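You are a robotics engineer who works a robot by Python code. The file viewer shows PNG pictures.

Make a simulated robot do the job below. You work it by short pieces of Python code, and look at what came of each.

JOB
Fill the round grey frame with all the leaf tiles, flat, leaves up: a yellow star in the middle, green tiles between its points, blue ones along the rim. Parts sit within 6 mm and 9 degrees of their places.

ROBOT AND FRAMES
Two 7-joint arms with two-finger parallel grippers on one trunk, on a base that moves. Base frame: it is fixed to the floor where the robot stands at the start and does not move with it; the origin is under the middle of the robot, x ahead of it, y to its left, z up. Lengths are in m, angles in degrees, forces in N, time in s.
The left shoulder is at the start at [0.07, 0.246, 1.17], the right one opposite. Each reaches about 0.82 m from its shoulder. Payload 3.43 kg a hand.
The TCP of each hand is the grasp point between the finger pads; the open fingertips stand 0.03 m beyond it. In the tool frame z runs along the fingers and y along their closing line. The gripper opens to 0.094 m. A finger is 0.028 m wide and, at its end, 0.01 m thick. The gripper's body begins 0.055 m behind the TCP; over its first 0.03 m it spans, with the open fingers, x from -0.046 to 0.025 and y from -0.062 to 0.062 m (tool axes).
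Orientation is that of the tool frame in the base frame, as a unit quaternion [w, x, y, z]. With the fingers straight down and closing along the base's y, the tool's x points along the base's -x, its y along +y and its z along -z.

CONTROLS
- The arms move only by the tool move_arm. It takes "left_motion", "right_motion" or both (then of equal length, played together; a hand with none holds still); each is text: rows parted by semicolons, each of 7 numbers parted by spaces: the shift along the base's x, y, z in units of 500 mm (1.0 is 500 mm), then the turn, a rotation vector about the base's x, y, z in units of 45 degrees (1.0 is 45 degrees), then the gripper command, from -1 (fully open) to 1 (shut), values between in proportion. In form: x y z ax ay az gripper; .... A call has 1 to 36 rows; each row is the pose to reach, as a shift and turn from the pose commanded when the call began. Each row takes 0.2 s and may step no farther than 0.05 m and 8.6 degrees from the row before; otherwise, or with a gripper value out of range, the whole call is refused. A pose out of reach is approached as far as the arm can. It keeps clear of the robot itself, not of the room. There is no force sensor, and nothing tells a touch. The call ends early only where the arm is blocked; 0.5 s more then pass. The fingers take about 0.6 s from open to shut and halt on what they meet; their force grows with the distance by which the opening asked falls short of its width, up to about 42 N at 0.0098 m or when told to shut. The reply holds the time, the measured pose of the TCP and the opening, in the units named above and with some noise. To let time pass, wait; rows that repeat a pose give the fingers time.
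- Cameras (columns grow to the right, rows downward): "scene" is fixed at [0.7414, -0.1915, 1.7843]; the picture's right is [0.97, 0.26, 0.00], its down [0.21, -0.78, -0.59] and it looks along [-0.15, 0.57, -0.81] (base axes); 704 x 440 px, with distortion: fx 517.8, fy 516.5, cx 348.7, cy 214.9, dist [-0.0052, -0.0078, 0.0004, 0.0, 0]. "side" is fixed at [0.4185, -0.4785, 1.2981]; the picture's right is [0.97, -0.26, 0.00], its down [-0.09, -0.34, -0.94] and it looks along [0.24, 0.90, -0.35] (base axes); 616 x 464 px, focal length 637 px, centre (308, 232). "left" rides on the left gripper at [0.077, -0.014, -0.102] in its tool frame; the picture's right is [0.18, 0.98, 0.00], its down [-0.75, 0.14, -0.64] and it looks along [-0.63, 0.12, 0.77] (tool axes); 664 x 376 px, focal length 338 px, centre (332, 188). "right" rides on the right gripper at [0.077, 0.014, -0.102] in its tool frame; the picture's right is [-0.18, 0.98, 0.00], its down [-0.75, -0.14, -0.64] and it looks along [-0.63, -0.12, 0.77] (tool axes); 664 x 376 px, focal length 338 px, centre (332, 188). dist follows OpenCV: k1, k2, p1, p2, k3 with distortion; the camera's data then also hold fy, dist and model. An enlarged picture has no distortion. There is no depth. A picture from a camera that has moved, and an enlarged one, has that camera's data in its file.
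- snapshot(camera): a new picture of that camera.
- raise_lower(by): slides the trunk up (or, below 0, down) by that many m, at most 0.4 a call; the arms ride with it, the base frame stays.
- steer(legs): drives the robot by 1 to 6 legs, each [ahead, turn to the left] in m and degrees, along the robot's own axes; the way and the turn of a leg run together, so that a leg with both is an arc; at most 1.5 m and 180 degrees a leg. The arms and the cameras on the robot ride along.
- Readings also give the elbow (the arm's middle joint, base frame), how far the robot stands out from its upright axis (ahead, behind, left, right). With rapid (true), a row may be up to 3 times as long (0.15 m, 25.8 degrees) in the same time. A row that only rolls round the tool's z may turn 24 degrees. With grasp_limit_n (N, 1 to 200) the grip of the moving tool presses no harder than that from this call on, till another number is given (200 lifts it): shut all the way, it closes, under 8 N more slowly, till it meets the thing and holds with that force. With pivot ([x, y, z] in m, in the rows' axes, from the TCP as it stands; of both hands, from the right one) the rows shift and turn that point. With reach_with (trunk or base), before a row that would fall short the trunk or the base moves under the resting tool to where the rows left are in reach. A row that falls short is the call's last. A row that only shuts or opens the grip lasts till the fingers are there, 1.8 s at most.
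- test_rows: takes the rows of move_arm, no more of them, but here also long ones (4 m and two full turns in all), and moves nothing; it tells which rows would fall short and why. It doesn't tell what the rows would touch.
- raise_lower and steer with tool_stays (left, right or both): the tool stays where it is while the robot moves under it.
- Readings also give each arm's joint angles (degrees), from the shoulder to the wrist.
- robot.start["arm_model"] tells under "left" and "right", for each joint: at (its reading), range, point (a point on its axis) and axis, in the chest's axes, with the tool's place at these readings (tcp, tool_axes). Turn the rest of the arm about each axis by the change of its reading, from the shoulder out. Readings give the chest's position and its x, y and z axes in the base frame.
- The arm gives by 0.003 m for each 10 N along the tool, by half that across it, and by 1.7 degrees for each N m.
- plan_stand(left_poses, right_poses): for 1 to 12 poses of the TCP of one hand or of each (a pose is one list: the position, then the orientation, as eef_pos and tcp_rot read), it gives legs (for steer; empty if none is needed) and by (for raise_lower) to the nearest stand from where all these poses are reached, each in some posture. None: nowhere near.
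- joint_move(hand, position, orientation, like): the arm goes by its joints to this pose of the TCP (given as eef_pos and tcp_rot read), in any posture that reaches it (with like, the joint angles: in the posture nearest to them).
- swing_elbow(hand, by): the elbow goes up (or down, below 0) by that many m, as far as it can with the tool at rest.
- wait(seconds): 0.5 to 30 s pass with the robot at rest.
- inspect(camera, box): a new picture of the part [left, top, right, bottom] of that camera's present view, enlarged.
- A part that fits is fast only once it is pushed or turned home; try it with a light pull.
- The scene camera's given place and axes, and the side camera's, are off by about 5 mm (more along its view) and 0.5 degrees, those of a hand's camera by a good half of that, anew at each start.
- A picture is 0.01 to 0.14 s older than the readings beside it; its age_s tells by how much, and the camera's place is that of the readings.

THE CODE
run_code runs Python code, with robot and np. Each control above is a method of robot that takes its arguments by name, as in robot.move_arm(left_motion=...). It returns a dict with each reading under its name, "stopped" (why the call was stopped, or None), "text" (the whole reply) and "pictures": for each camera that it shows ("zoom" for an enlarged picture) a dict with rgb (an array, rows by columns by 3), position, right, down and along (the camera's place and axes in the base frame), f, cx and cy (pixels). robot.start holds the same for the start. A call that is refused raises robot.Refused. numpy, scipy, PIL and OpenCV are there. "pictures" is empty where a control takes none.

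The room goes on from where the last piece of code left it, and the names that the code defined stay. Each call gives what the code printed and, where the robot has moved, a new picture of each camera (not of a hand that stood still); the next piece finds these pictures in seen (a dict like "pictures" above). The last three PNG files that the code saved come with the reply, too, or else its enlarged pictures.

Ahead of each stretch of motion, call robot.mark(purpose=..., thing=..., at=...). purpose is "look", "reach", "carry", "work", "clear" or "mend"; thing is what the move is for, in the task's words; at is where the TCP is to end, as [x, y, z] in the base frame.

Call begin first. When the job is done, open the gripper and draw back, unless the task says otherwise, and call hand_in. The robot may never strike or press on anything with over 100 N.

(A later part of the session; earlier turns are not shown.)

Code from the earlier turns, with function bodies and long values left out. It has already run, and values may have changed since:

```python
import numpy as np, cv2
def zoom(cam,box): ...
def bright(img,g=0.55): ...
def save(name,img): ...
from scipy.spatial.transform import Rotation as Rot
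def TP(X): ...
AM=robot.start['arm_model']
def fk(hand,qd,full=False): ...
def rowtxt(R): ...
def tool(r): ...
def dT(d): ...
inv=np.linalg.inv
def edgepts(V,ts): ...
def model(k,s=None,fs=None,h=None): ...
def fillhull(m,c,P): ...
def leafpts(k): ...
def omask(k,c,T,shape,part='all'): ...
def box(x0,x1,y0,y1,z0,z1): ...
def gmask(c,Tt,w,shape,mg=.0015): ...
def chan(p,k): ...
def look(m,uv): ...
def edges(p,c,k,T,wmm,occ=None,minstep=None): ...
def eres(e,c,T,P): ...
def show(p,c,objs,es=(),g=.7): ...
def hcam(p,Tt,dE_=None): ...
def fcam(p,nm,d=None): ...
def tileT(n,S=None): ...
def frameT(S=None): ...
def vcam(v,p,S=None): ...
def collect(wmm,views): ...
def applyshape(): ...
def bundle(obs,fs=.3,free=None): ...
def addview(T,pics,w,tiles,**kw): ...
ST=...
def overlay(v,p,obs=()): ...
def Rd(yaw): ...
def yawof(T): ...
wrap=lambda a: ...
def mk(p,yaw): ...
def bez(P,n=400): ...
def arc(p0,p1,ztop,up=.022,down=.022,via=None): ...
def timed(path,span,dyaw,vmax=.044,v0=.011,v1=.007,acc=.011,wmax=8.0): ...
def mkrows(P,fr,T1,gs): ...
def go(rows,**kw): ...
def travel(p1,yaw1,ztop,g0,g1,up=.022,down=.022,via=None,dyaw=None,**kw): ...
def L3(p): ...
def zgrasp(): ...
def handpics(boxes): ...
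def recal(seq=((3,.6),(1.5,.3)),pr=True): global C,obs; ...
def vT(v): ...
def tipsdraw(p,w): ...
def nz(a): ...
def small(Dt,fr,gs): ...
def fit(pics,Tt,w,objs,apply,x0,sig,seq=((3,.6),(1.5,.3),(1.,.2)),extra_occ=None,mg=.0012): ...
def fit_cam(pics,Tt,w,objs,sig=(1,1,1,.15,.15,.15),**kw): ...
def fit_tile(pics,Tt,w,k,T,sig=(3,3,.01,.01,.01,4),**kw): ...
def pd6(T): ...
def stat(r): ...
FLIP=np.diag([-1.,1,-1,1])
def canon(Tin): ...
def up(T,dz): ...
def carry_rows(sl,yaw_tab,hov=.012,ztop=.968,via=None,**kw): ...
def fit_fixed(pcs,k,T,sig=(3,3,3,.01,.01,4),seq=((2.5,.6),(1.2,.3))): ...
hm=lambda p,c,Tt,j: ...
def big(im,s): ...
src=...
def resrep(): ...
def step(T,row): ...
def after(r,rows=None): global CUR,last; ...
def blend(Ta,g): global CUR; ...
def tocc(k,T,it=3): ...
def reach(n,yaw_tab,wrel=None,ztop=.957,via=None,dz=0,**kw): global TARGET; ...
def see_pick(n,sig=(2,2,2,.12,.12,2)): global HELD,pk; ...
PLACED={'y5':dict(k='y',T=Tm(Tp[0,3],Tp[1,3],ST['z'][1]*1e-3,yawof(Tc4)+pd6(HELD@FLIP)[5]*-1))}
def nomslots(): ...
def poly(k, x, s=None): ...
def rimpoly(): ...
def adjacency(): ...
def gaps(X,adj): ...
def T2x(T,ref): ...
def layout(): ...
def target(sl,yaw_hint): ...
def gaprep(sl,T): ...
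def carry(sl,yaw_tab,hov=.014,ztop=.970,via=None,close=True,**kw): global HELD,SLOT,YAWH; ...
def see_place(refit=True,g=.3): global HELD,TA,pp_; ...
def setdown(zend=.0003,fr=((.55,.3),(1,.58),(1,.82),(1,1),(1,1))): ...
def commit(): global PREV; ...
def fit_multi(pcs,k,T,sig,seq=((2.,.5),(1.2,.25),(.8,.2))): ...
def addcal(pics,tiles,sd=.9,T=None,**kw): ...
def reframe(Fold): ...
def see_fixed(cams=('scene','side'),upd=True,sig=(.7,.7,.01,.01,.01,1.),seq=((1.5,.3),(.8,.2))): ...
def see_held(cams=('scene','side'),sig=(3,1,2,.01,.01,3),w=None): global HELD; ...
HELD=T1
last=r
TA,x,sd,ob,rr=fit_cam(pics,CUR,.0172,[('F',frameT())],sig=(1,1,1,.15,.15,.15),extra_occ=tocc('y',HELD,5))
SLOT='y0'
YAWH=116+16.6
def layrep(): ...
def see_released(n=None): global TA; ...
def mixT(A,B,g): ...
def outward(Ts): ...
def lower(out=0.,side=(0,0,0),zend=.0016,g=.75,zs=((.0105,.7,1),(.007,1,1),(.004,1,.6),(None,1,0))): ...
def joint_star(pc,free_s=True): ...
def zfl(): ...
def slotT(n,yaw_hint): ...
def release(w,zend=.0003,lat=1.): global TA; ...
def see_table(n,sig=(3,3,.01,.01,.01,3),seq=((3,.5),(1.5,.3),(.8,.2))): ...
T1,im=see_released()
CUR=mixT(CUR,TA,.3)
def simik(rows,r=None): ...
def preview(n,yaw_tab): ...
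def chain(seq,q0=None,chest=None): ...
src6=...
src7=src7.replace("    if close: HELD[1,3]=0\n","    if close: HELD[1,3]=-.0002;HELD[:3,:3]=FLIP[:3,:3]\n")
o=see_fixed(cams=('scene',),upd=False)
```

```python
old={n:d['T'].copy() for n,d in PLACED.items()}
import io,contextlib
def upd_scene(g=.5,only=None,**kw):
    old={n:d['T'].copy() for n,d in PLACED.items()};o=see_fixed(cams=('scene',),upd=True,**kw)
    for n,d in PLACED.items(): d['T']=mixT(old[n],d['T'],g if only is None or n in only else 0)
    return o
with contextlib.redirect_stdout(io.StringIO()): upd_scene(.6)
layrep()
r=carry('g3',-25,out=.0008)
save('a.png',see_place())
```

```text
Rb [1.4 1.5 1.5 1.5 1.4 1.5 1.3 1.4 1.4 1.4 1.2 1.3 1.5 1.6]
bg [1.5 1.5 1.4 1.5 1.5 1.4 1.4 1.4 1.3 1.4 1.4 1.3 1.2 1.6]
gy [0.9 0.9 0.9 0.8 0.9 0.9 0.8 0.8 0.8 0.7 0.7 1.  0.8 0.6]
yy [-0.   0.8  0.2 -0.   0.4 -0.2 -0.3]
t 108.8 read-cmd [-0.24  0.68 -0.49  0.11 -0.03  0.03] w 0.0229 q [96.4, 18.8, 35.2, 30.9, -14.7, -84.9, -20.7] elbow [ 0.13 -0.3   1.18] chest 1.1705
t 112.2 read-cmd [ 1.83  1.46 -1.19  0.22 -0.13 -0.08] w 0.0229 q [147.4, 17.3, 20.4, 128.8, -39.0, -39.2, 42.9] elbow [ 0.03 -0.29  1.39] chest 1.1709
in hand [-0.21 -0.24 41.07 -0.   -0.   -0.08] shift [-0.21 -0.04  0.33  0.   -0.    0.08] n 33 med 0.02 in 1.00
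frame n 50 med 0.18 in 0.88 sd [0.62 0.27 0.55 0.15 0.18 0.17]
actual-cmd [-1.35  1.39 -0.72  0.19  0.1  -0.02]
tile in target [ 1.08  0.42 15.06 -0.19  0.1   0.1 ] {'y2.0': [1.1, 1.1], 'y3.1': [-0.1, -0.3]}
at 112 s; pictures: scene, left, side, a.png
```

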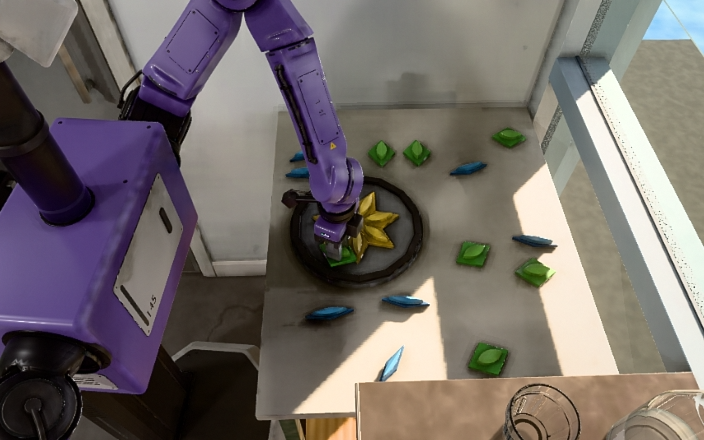

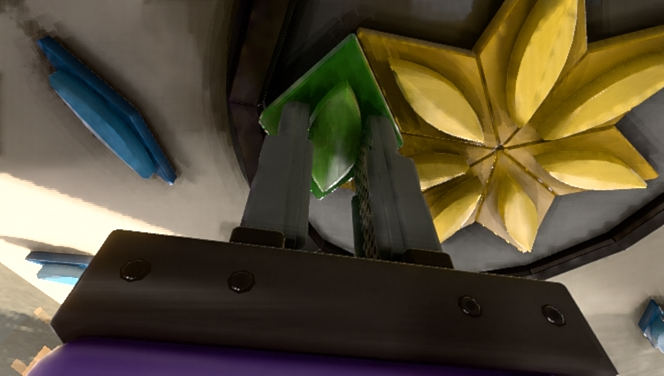

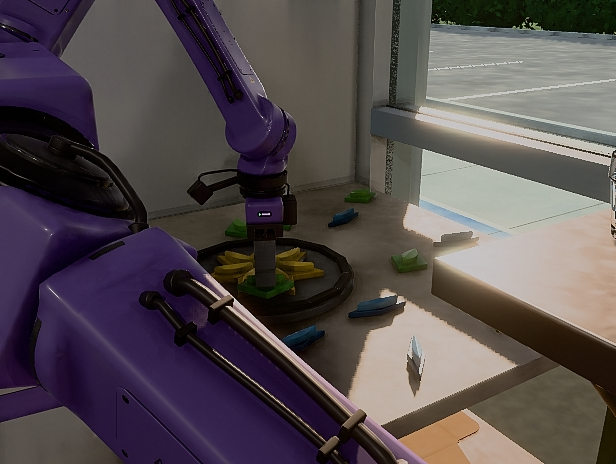

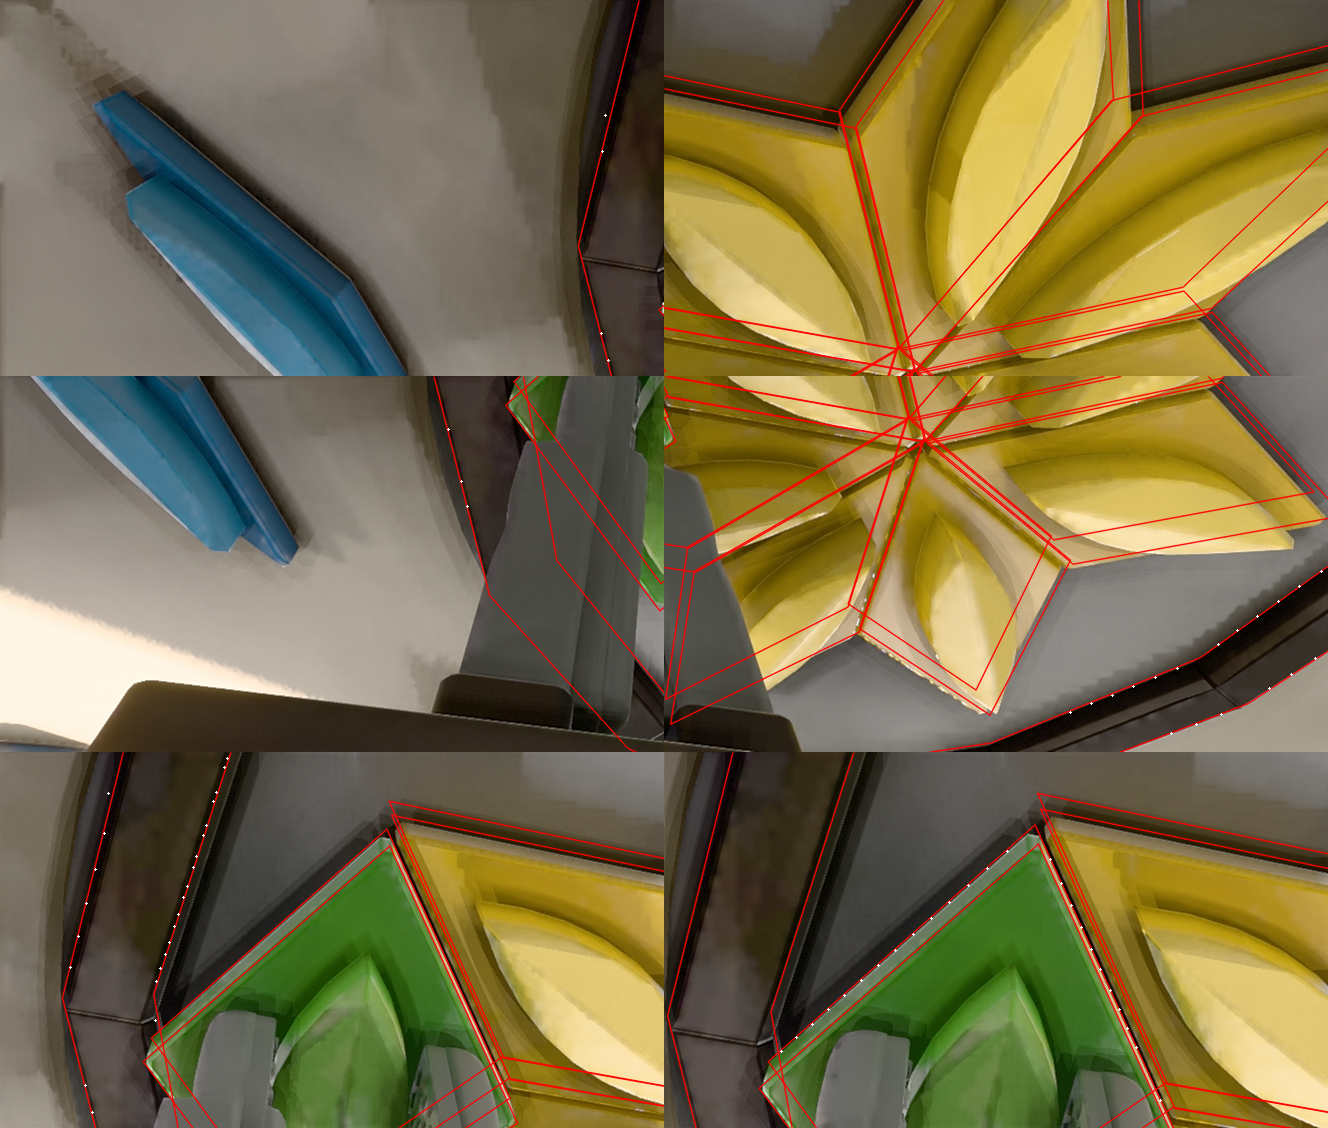

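```python
src=src.replace("def edges(p,c,k,T,wmm,occ=None,minstep=None):","def edges(p,c,k,T,wmm,occ=None,minstep=None,occ_low=None):")
src=src.replace("    idx=np.where(ok)[0]\n","""    if k=='F':
        Dw=D@T[:3,:3].T;vr=X-c['t'];ok&=np.abs(vr[:,0]*Dw[:,1]-vr[:,1]*Dw[:,0])>.33*np.abs(vr[:,2])
    if occ_low is not None:
        low=P[:,2]<.004;ok&=~(low&((look(occ_low,uv)!=0)|(look(occ_low,uv+n*(sc*.6)[:,None])!=0)))
    idx=np.where(ok)[0]
""")
exec(src);applyshape()
src10=r'''
def scene_edges(pcs,objs,wmm,front=None,use=None):
    """objs: name->(kind,T); front(p,c): mask of what is nearer than all of them"""
    K=np.ones((3,3),np.uint8);out=[]
    for p,c in pcs:
        sh=p['rgb'].shape;fm=front(p,c) if front else np.zeros(sh[:2],np.uint8)
        M={n:cv2.dilate(omask(k,c,T,sh),K,iterations=2) for n,(k,T) in objs.items()};Lf=np.max([fm*0]+[omask(k,c,T,sh,'leaf') for n,(k,T) in objs.items() if k!='F'],0);Lf=cv2.dilate(Lf,K,iterations=4)
        for n,(k,T) in objs.items():
            if (use and not use(n)) or not M[n].any(): continue
            same=np.max([fm*0]+[M[m] for m in objs if m!=n and (objs[m][0]==k or k=='F')],0);oth=np.max([fm*0]+[M[m] for m in objs if m!=n],0)
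            if k!='F' and 'F' in M and k=='b': pass
            e=edges(p,c,k,T,wmm,fm|Lf|same,occ_low=oth)
            if e is not None and len(e['i'])>=3: out.append((p,n,e))
    return out
def solve(rs,x0,sig,fs,x=None):
    x=np.array(x0,float) if x is None else x;sig=np.array(sig,float)
    for it in range(2):
        r0=rs(x);J=np.array([(rs(x+d*.01)-r0)/.01 for d in np.eye(len(x))]).T;dx=np.zeros(len(x))
        for i in range(8):
            rr=r0+J@dx;wt=1/(1+(rr/(fs*(3 if i<2 and it==0 else 1)))**2)/.5**2
            A=J.T@(J*wt[:,None])+np.diag(1/sig**2);dx=-np.linalg.solve(A,J.T@(wt*r0)+(x-x0)/sig**2)
        x=x+dx
    return x,np.sqrt(np.diag(inv(A)))
def allobjs(): return {'F':('F',frameT()),**{n:(d['k'],d['T']) for n,d in PLACED.items()}}
BOXP=[[0,0,260,147],[60,110,320,257],[404,0,664,147],[400,120,660,275],[202,0,462,147]]
def locate(pics,T0,held=None,skip=()):
    w=last['left_grip_width'];objs=allobjs();x=np.zeros(6);M={k:model(k)[0] for k in 'Fygb'}
    for wmm,fs in((2.5,.5),(1.3,.3),(.9,.2)):
        Tt=T0@dT(x)
        def front(p,c):
            m=gmask(c,Tt,w,p['rgb'].shape,.0012)
            return m if held is None else m|cv2.dilate(omask(held,c,Tt@HELD,p['rgb'].shape),np.ones((3,3),np.uint8),iterations=5)
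        ob=scene_edges([(p,hcam(p,Tt)) for p in pics],objs,wmm,front,lambda n:n not in skip)
        def rs(x):
            Tt=T0@dT(x);cc={id(p):hcam(p,Tt) for p in pics};return np.concatenate([eres(e,cc[id(p)],objs[n][1],M[objs[n][0]]) for p,n,e in ob])
        x,sd=solve(rs,np.zeros(6),(1,1,1,.15,.15,.15),fs,x)
    Tt=T0@dT(x);rep={}
    for p,n,e in ob: rep.setdefault(n,[]).append(eres(e,hcam(p,Tt),objs[n][1],M[objs[n][0]]))
    print('locate',x.round(2),'sd',sd.round(2)[:3],stat(rs(x)),{n:(len(np.concatenate(r)),round(float(np.median(np.abs(np.concatenate(r)))),2)) for n,r in rep.items()})
    return Tt,ob
def see_place(inhand=True):
    global HELD,TA,pp_,OB
    k=SLOT[0];w=last['left_grip_width'];pp_=handpics(BOXP);pt=[zoom('left',[245,5,435,140]),zoom('left',[270,120,400,225])];obh=[]
    if inhand:
        Th,x,sd,obh,rr=fit_tile(pt,CUR,w,k,CUR@HELD,sig=(2,.7,.5,.01,.01,1.5),mg=.0008,seq=((2,.5),(1.2,.3),(.8,.2)));HELD=inv(CUR)@Th;print('in hand',pd6(HELD@FLIP),'shift',x.round(2),stat(rr))
    TA,OB=locate(pp_,mixT(CUR,tool(last),.6),k);blend(TA,0)
    Ts=target(SLOT,YAWH);print('tile in target',pd6(inv(Ts)@TA@HELD),gaprep(SLOT,TA@HELD))
    o=[show(p,hcam(p,TA),list(allobjs().values())+[(k,TA@HELD)],[e for pp,j,e in OB+obh if pp is p]) for p in pp_+pt]
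    return np.vstack([np.hstack([o[0],o[2]]),np.hstack([o[1],o[3]]),np.hstack([o[4],o[5]])])
'''
exec(src10)
save('a.png',see_place())
```

```text
in hand [-0.16 -0.24 40.93 -0.   -0.   -0.07] shift [-0.05 -0.01  0.13  0.   -0.   -0.01] n 33 med 0.02 in 1.00
locate [ 0.28 -0.17 -0.35 -0.03 -0.   -0.01] sd [0.16 0.18 0.24] n 109 med 0.04 in 1.00 {'F': (28, 0.04), 'y6': (23, 0.04), 'y0': (8, 0.04), 'y1': (11, 0.09), 'y2': (21, 0.01), 'y5': (18, 0.11)}
actual-cmd [ 1.38  0.71 -1.06  0.1  -0.08 -0.06]
tile in target [-1.58 -0.21 15.53 -0.1  -0.08  0.13] {'y2.0': [-0.0, -0.0], 'y3.1': [2.0, 1.8]}
at 112 s; pictures: a.png
```

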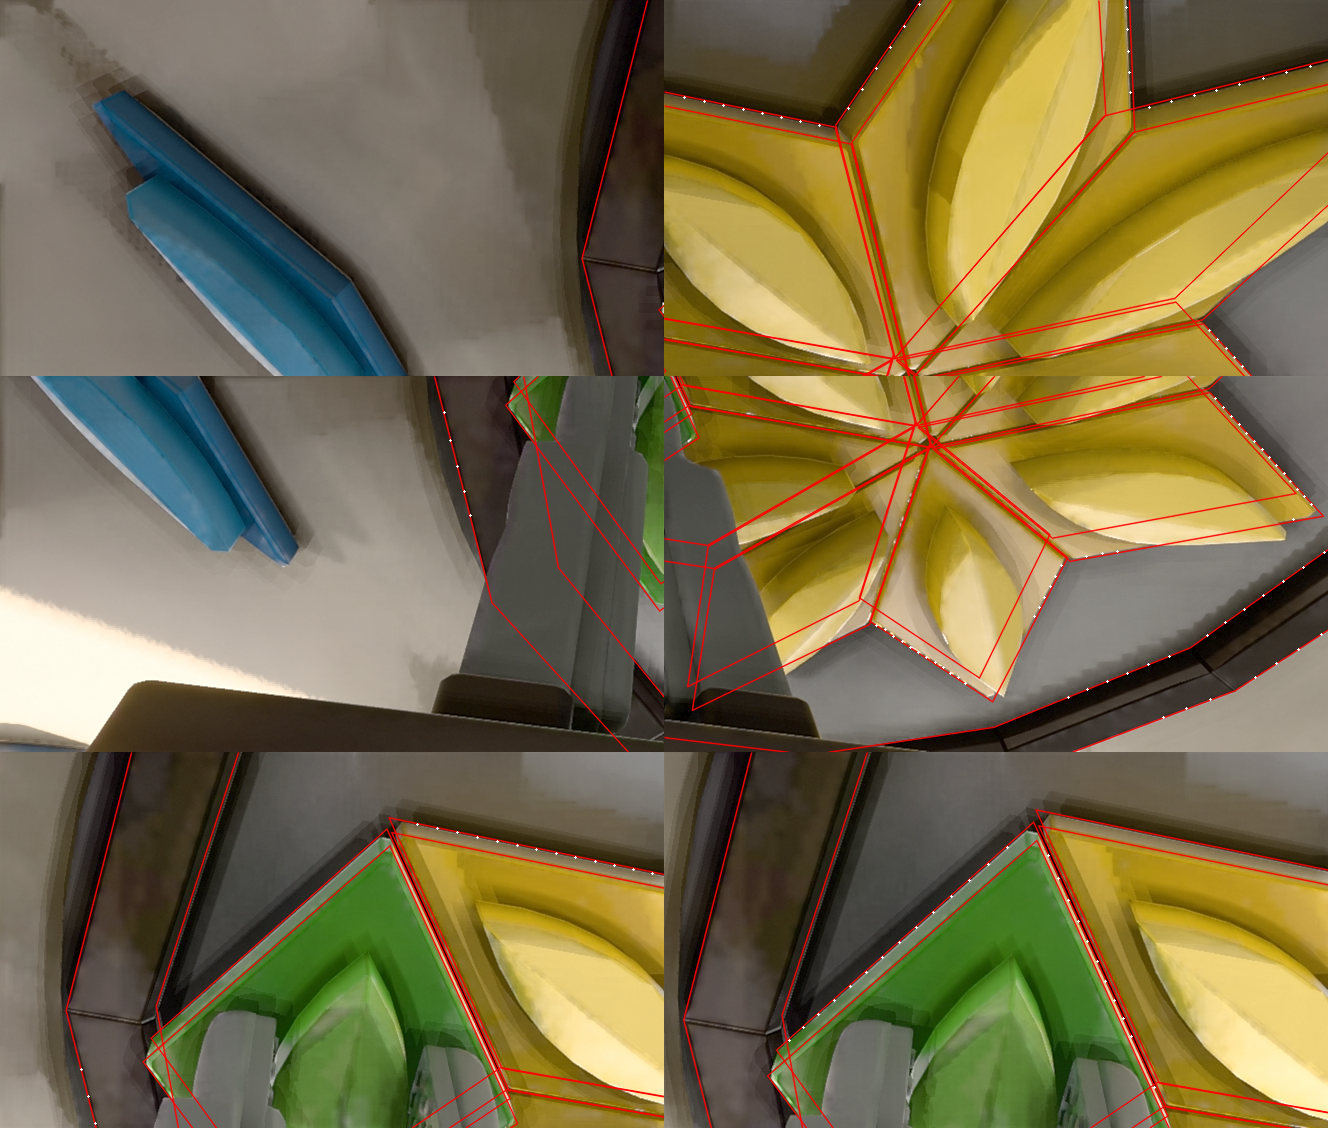

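```python
r=lower(out=.0008,g=.85)
im=see_place(inhand=False);save('a.png',im[752:])
```

```text
rows mm [[0.9, -0.5, -5.0], [1.3, -0.7, -8.5], [1.3, -0.4, -12.0], [1.4, 0.1, -14.7]] -0.12
t 113.6 read-cmd [ 0.6   1.28 -0.32  0.22 -0.13 -0.2 ] w 0.0229 q [144.9, 15.7, 19.7, 128.0, -40.9, -36.3, 43.0] elbow [ 0.04 -0.3   1.38] chest 1.1709
locate [ 1.02  0.19 -0.38 -0.04  0.01 -0.02] sd [0.15 0.2  0.26] n 71 med 0.03 in 1.00 {'F': (15, 0.06), 'y0': (5, 0.05), 'y1': (11, 0.1), 'y2': (21, 0.01), 'y5': (8, 0.14), 'y6': (11, 0.01)}
actual-cmd [ 1.38  0.96 -0.57  0.09 -0.07 -0.14]
tile in target [-0.2   0.35  0.3  -0.09 -0.07  0.09] {'y2.0': [0.4, 0.4], 'y3.1': [0.7, 0.5]}
at 114 s; pictures: scene, left, side, a.png
```

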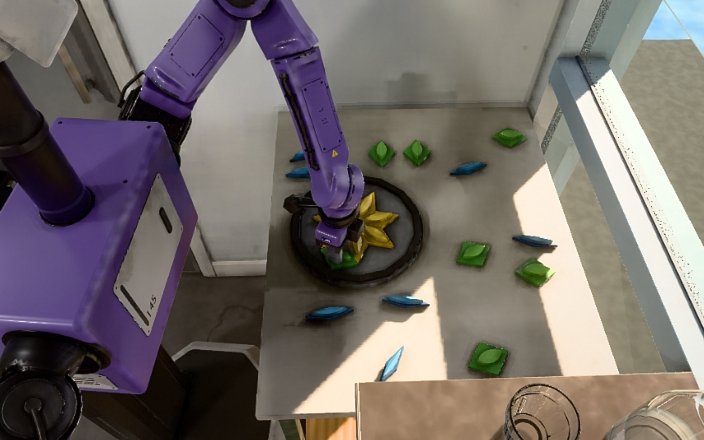

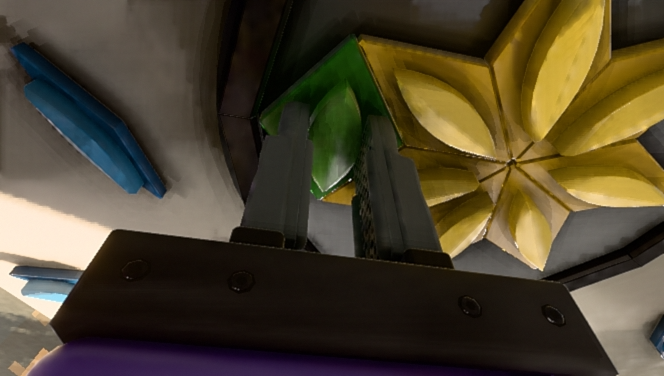

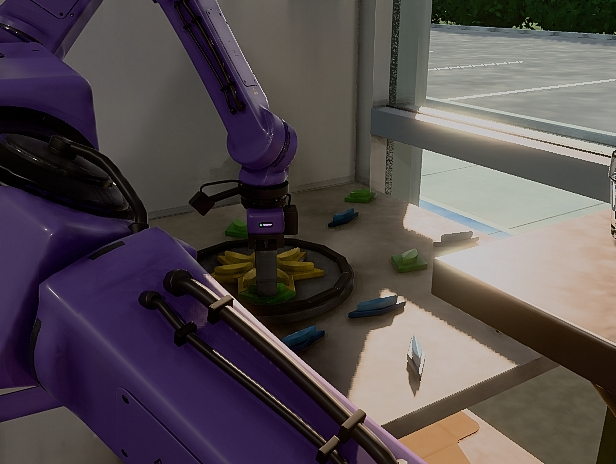

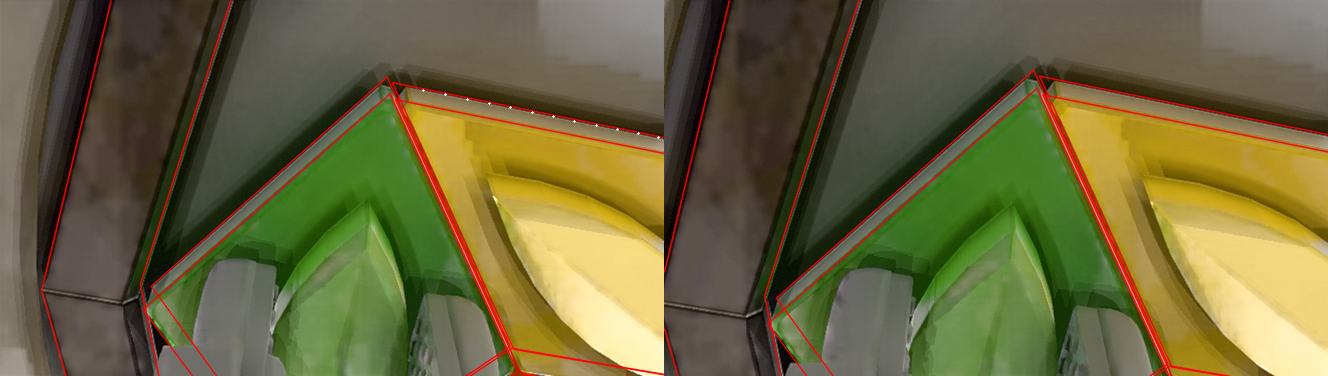

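```python
release(.031);CUR=mixT(CUR,TA,.3)
r=reach('g5',25,dz=.0003)
save('a.png',see_pick('g5'))
o=see_fixed(cams=('scene',),upd=False);save('b.png',o[1])
```

```text
t 114.2 read-cmd [ 0.39  1.21 -0.22  0.22 -0.13 -0.2 ] w 0.031 q [144.8, 15.6, 19.7, 127.9, -40.9, -36.3, 43.0] elbow [ 0.04 -0.3   1.38] chest 1.1709
t 117.3 read-cmd [ 0.17 -0.24  0.71  0.11  0.04  0.26] w 0.0422 q [105.1, 5.1, 20.5, 44.9, -2.7, -74.6, 63.4] elbow [ 0.13 -0.36  1.22] chest 1.1704
g5 in tool [-0.3  -0.7  39.97 -0.   -0.   -0.29] sd [0.18 0.08 0.31] n 38 med 0.01 in 1.00
y5 [ 0.01  0.13 -0.01] n 72 med 0.05 in 1.00 in slot [-1.6  -0.29 -0.28]
y6 [ 0.04  0.02 -0.05] n 57 med 0.06 in 1.00 in slot [-0.21 -0.8  -0.27]
y0 [ 0.01 -0.01  0.01] n 52 med 0.03 in 1.00 in slot [-1.1  -0.12  0.19]
y1 [0.06 0.06 0.  ] n 58 med 0.05 in 1.00 in slot [ 1.07  0.26 -0.13]
y2 [-0.02  0.03  0.  ] n 50 med 0.04 in 1.00 in slot [ 1.22 -0.09 -0.12]
y4 [-0.15  0.18 -0.01] n 82 med 0.03 in 1.00 in slot [-0.46  0.   -0.31]
y3 [-0.05 -0.1  -0.05] n 34 med 0.06 in 1.00 in slot [-0.62 -0.19 -0.46]
g3 [0.14 0.35 0.03] n 62 med 0.04 in 1.00 in slot [-0.36  1.24 -0.13]
at 117 s; pictures: scene, left, side, a.png, b.png
```

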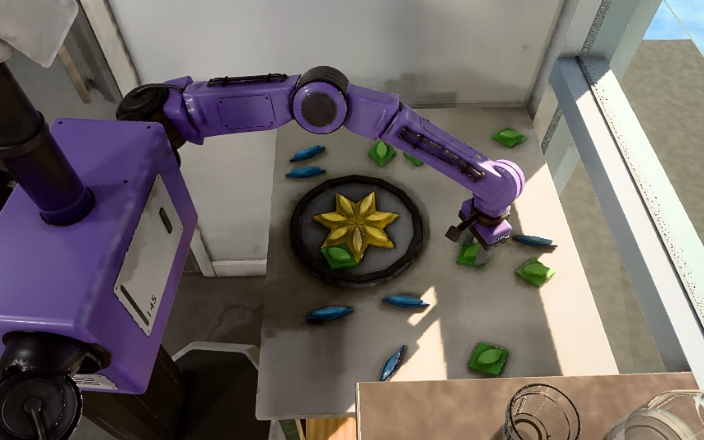

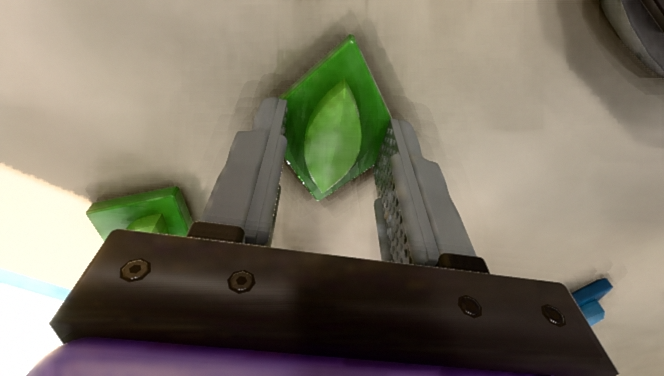

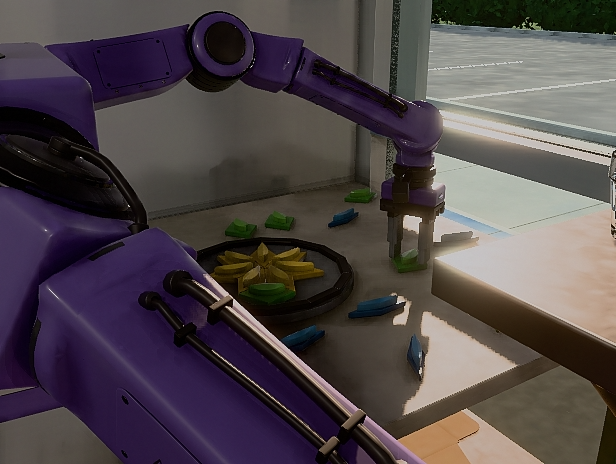

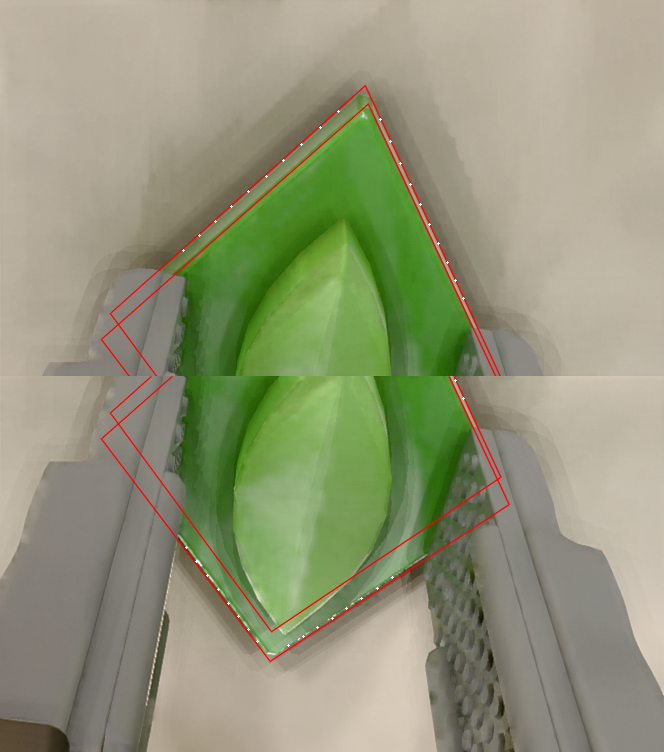

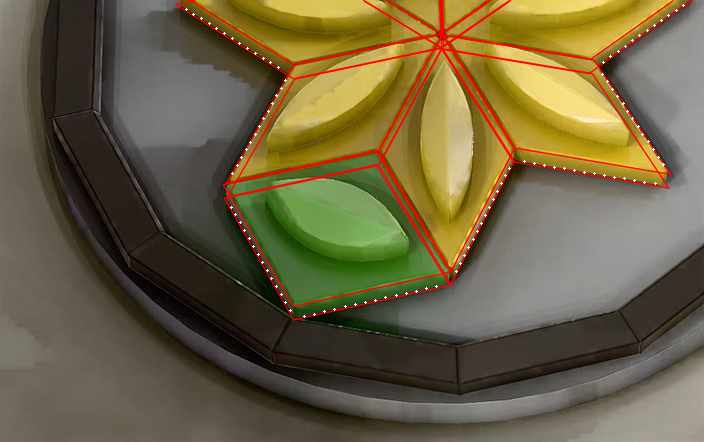

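```python
r=carry('g0',0,out=.0008)
save('a.png',see_place())
```

```text
t 119.2 read-cmd [ 2.12 -0.9  -0.99  0.11  0.04  0.26] w 0.0232 q [105.0, 5.0, 20.5, 44.7, -2.6, -74.8, 63.5] elbow [ 0.13 -0.36  1.22] chest 1.1704
t 122.3 read-cmd [-0.09 -0.36  0.68  0.05 -0.34 -0.08] w 0.0232 q [155.5, 35.6, -4.4, 122.5, -40.9, -44.8, 42.0] elbow [-0.01 -0.19  1.37] chest 1.1702
in hand [-0.57 -0.3  40.02  0.    0.   -0.34] shift [ 0.27 -0.1  -0.05 -0.    0.    0.34] n 31 med 0.01 in 1.00
locate [ 0.34  0.49  0.81 -0.04  0.01 -0.02] sd [0.2  0.19 0.41] n 52 med 0.02 in 1.00 {'y4': (15, 0.04), 'y3': (3, 0.04), 'y5': (10, 0.02), 'y0': (24, 0.01)}
actual-cmd [ 0.29  0.27  1.22 -0.01 -0.19 -0.07]
tile in target [ 0.12  0.98 12.73  0.01 -0.19  0.4 ] {'y0.0': [1.8, 1.7], 'y6.1': [1.5, 1.9]}
at 122 s; pictures: scene, left, side, a.png
```

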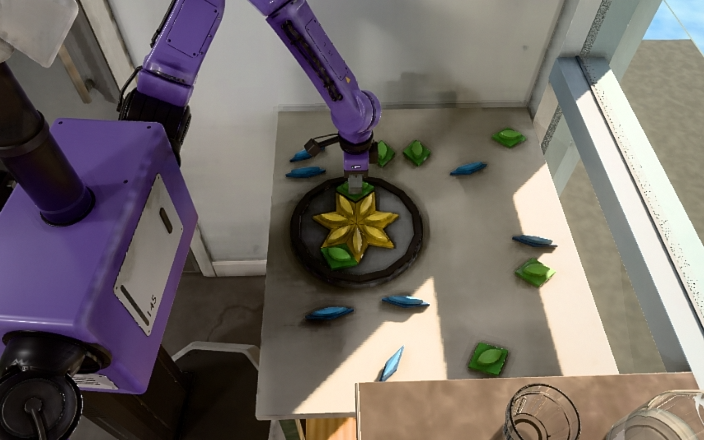

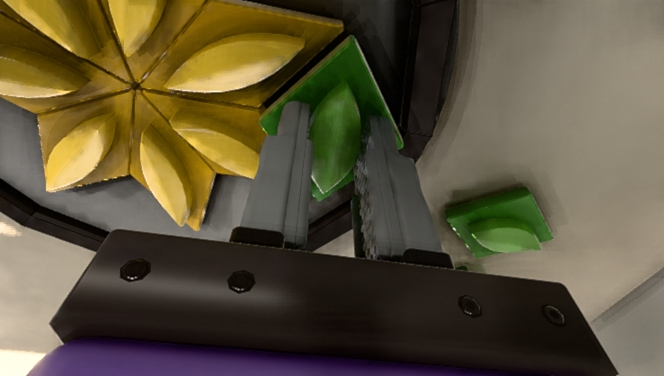

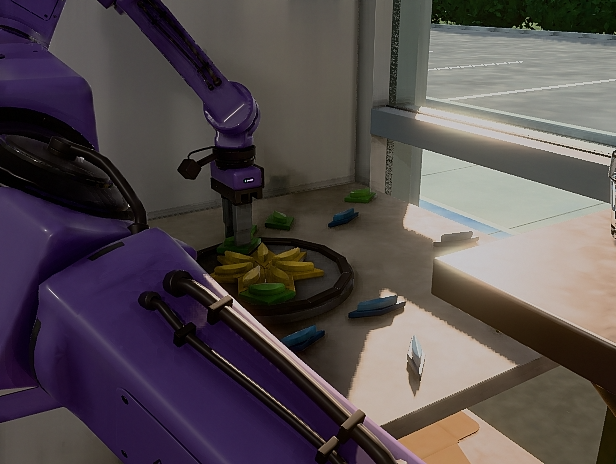

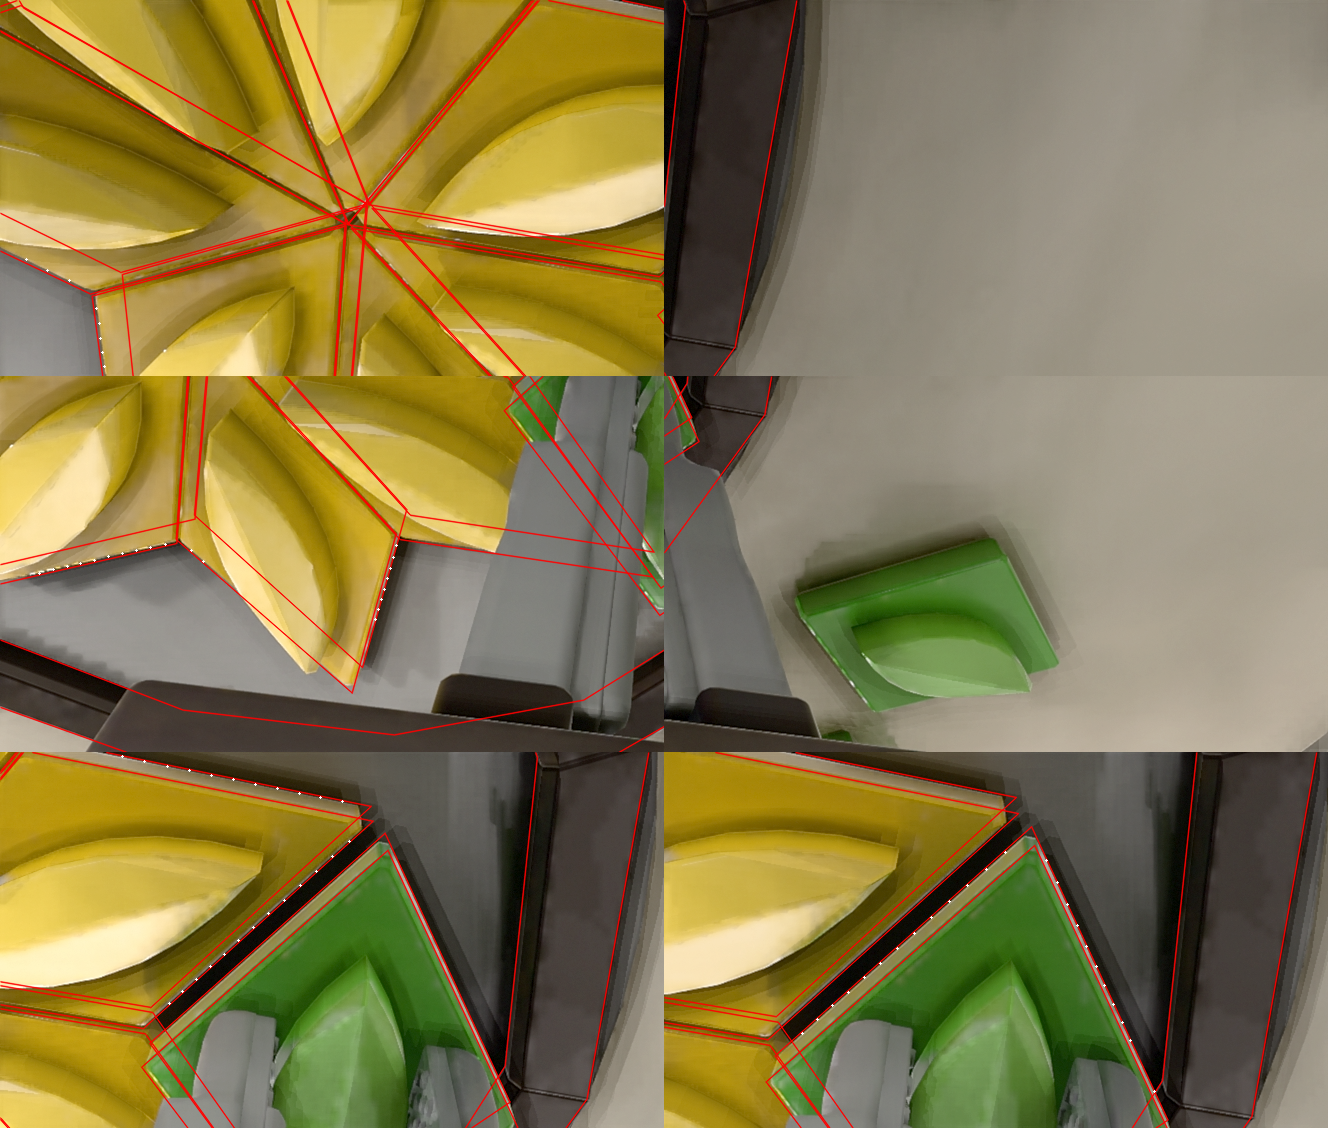

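```python
r=lower(out=.0008,g=.85)
im=see_place(inhand=False);save('a.png',im[752:])
```

```text
rows mm [[-0.1, -0.1, -2.2], [-0.1, -0.2, -5.7], [-0.0, -0.5, -9.2], [0.1, -0.9, -11.9]] -0.39
t 123.5 read-cmd [-0.74 -0.51  0.25  0.02 -0.11 -0.  ] w 0.0232 q [153.3, 35.3, -4.0, 122.1, -42.3, -42.8, 41.9] elbow [-0.   -0.2   1.36] chest 1.1702
locate [ 0.24 -0.54  0.87  0.01 -0.   -0.03] sd [0.19 0.28 0.47] n 43 med 0.03 in 0.74 {'y0': (19, 0.01), 'y5': (5, 0.59), 'F': (19, 0.08)}
actual-cmd [-0.2  -0.84  1.02  0.02 -0.07 -0.03]
tile in target [ 0.37 -1.1   1.   -0.02 -0.07 -0.03] {'y0.0': [0.2, 0.4], 'y6.1': [-0.2, -0.1]}
at 124 s; pictures: scene, left, side, a.png
```

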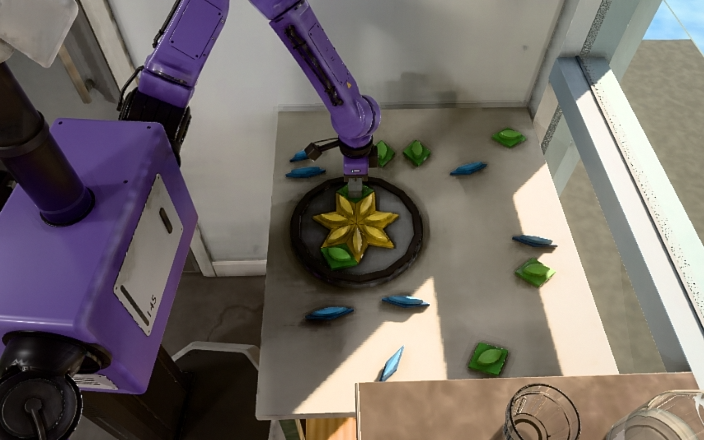

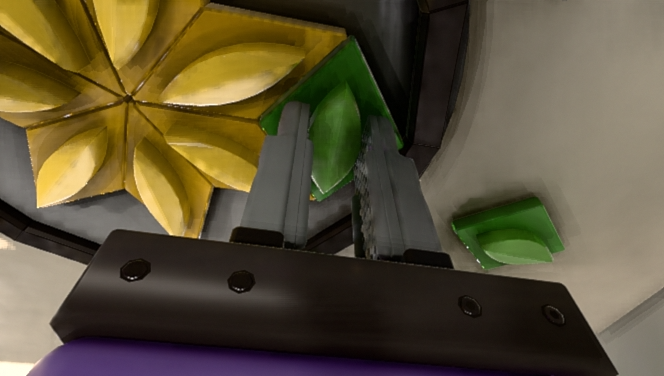

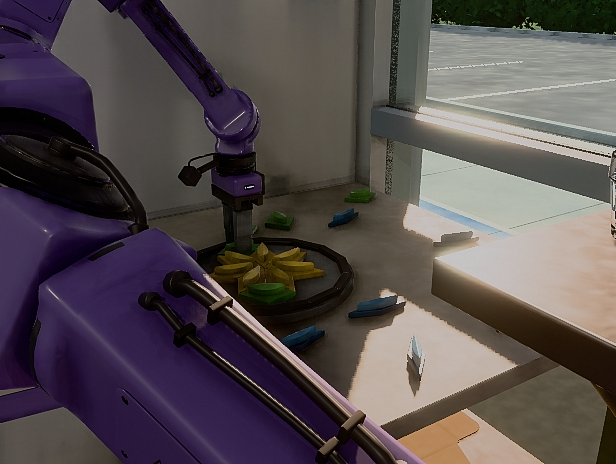

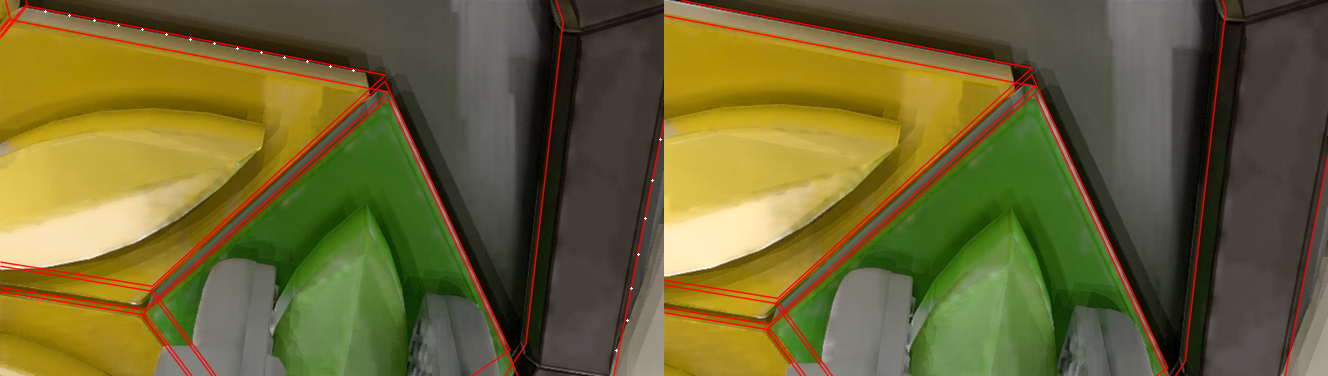

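```python
BOXP=[[0,0,260,147],[0,110,290,274],[404,0,664,147],[400,120,660,275],[202,0,462,147]]
src10=src10.replace("BOXP=[[0,0,260,147],[60,110,320,257],[404,0,664,147],[400,120,660,275],[202,0,462,147]]\n","")
src=src.replace(">.33*np.abs(vr[:,2])",">.42*np.abs(vr[:,2])").replace("fillhull(m,c,ap(Tt,box(-.046,.026,-.056,.056,-.09,-.05)))","fillhull(m,c,ap(Tt,box(-.046,.0245,-.0535,.0535,-.09,-.0535)))");exec(src);applyshape();exec(src10)
im=see_place(inhand=False)
p=zoom('left',[0,0,664,376]);m=gmask(hcam(p,TA),TA,.0232,p['rgb'].shape,.0012);b_=bright(p['rgb'],.7).copy();b_[m>0]=b_[m>0]//2+[60,0,0]
save('a.png',im);save('b.png',b_)
```

```text
locate [ 0.5   0.26  0.01  0.06 -0.07 -0.01] sd [0.16 0.27 0.45] n 55 med 0.05 in 1.00 {'y0': (19, 0.01), 'F': (10, 0.16), 'y5': (9, 0.03), 'y4': (17, 0.07)}
actual-cmd [ 0.06 -0.05  0.16  0.07 -0.14 -0.01]
tile in target [ 0.17 -0.33  1.86 -0.07 -0.14 -0.04] {'y0.0': [0.6, 0.9], 'y6.1': [0.5, 0.6]}
at 124 s; pictures: a.png, b.png
```

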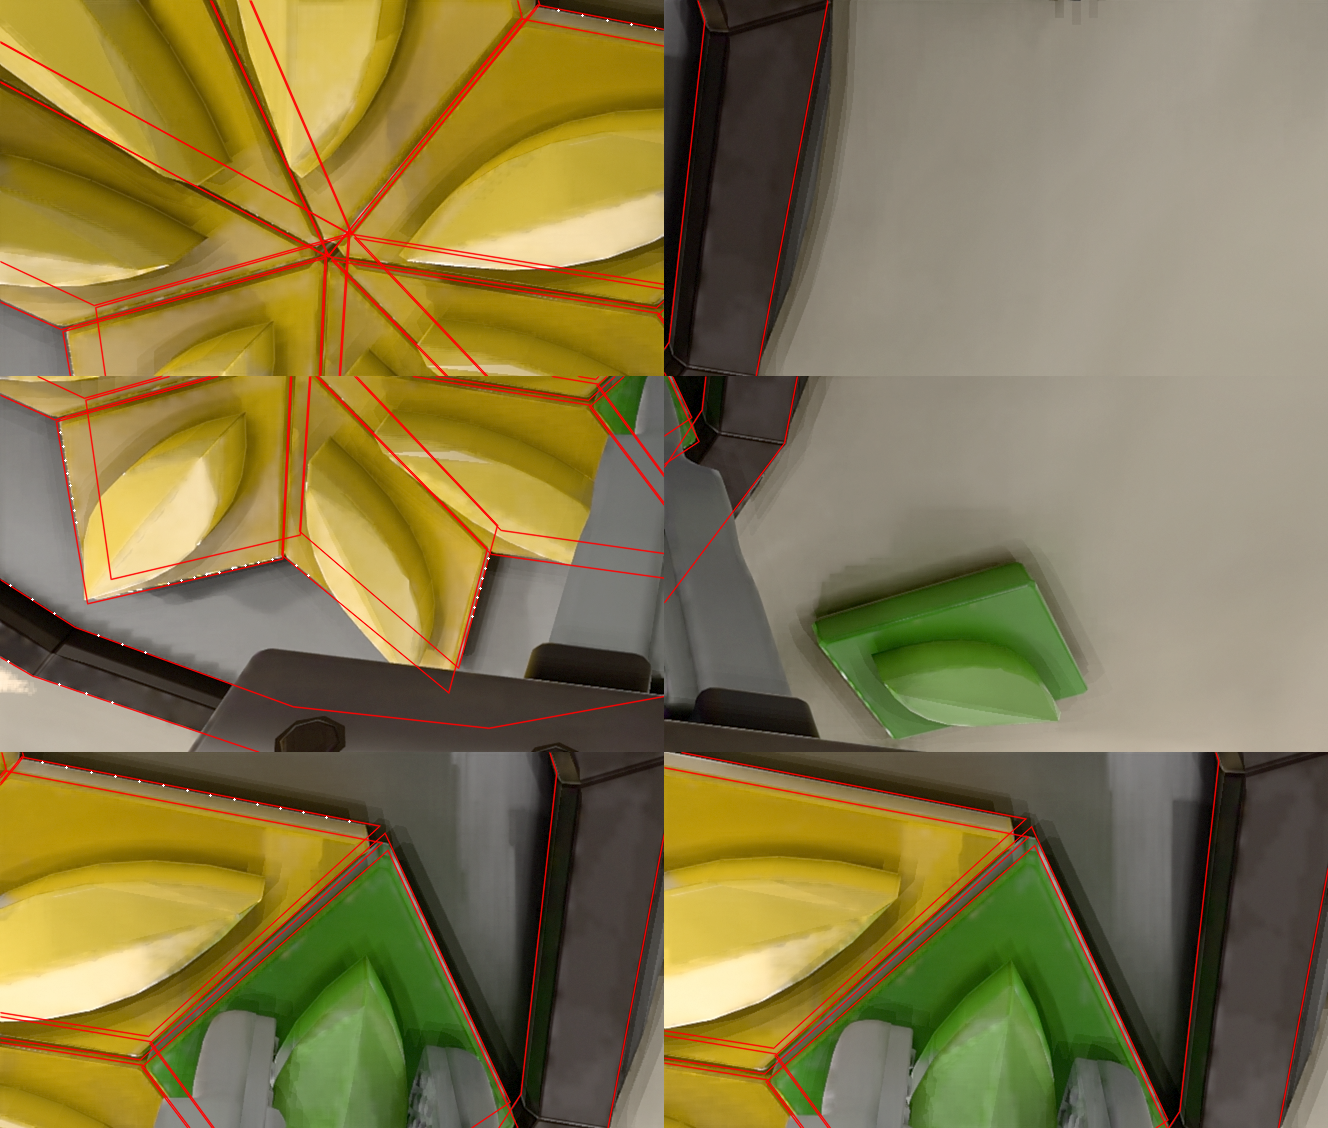

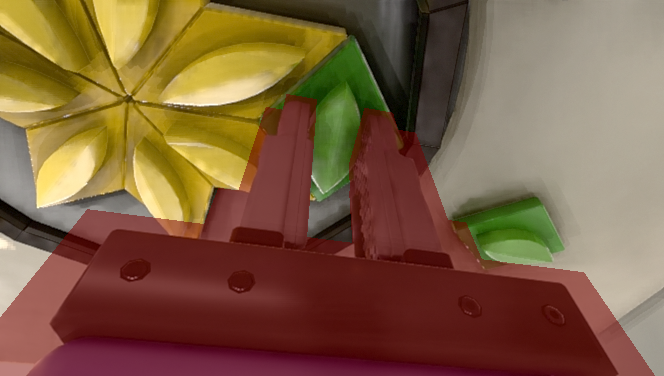

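```python
src=src.replace("box(-.046,.0245,-.0535,.0535,-.09,-.0535)","box(-.046,.0245,-.0495,.0495,-.09,-.0565)");exec(src);applyshape()
release(.031,zend=.0006);CUR=mixT(CUR,TA,0)
r=reach('g2',87,dz=.0003)
save('a.png',see_pick('g2'))
o=see_fixed(cams=('scene',),upd=False)
p=zoom('left',[0,0,664,376]);m=gmask(hcam(p,CUR),CUR,.042,p['rgb'].shape,.0012);b_=bright(p['rgb'],.7).copy();b_[m>0]=b_[m>0]//2+[60,0,0];save('b.png',b_)
```

```text
finish [ 0.   0.  -1.3]
t 124.4 read-cmd [-0.95 -0.16 -0.91  0.02 -0.11 -0.  ] w 0.0312 q [152.9, 35.2, -4.0, 122.0, -42.5, -42.5, 41.9] elbow [-0.   -0.2   1.37] chest 1.1702
t 128.0 read-cmd [ 0.45 -0.55  1.81  0.02 -0.16 -0.14] w 0.0423 q [124.2, 29.7, -6.4, 71.1, 1.2, -57.9, 89.5] elbow [ 0.08 -0.23  1.29] chest 1.1702
g2 in tool [-0.36 -0.46 39.44  0.    0.    0.18] sd [0.18 0.09 0.32] n 39 med 0.03 in 1.00
y5 [-0.02  0.11 -0.01] n 72 med 0.05 in 1.00 in slot [-1.63 -0.3  -0.28]
y6 [ 0.   -0.01 -0.04] n 32 med 0.04 in 1.00 in slot [-0.24 -0.83 -0.26]
y0 [0.   0.01 0.01] n 32 med 0.02 in 1.00 in slot [-1.11 -0.1   0.18]
y1 [ 0.07  0.05 -0.01] n 58 med 0.05 in 1.00 in slot [ 1.08  0.26 -0.14]
y2 [-0.02  0.03  0.  ] n 50 med 0.05 in 1.00 in slot [ 1.22 -0.09 -0.12]
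y4 [-0.14  0.17  0.02] n 82 med 0.03 in 1.00 in slot [-0.46 -0.   -0.27]
y3 [-0.04 -0.1  -0.04] n 34 med 0.06 in 1.00 in slot [-0.62 -0.19 -0.45]
g3 [0.14 0.35 0.04] n 62 med 0.04 in 1.00 in slot [-0.36  1.24 -0.12]
g0 [ 0.39  0.28 -0.07] n 47 med 0.06 in 1.00 in slot [ 0.9  -0.93 -0.22]
at 128 s; pictures: scene, left, side, a.png, b.png
```

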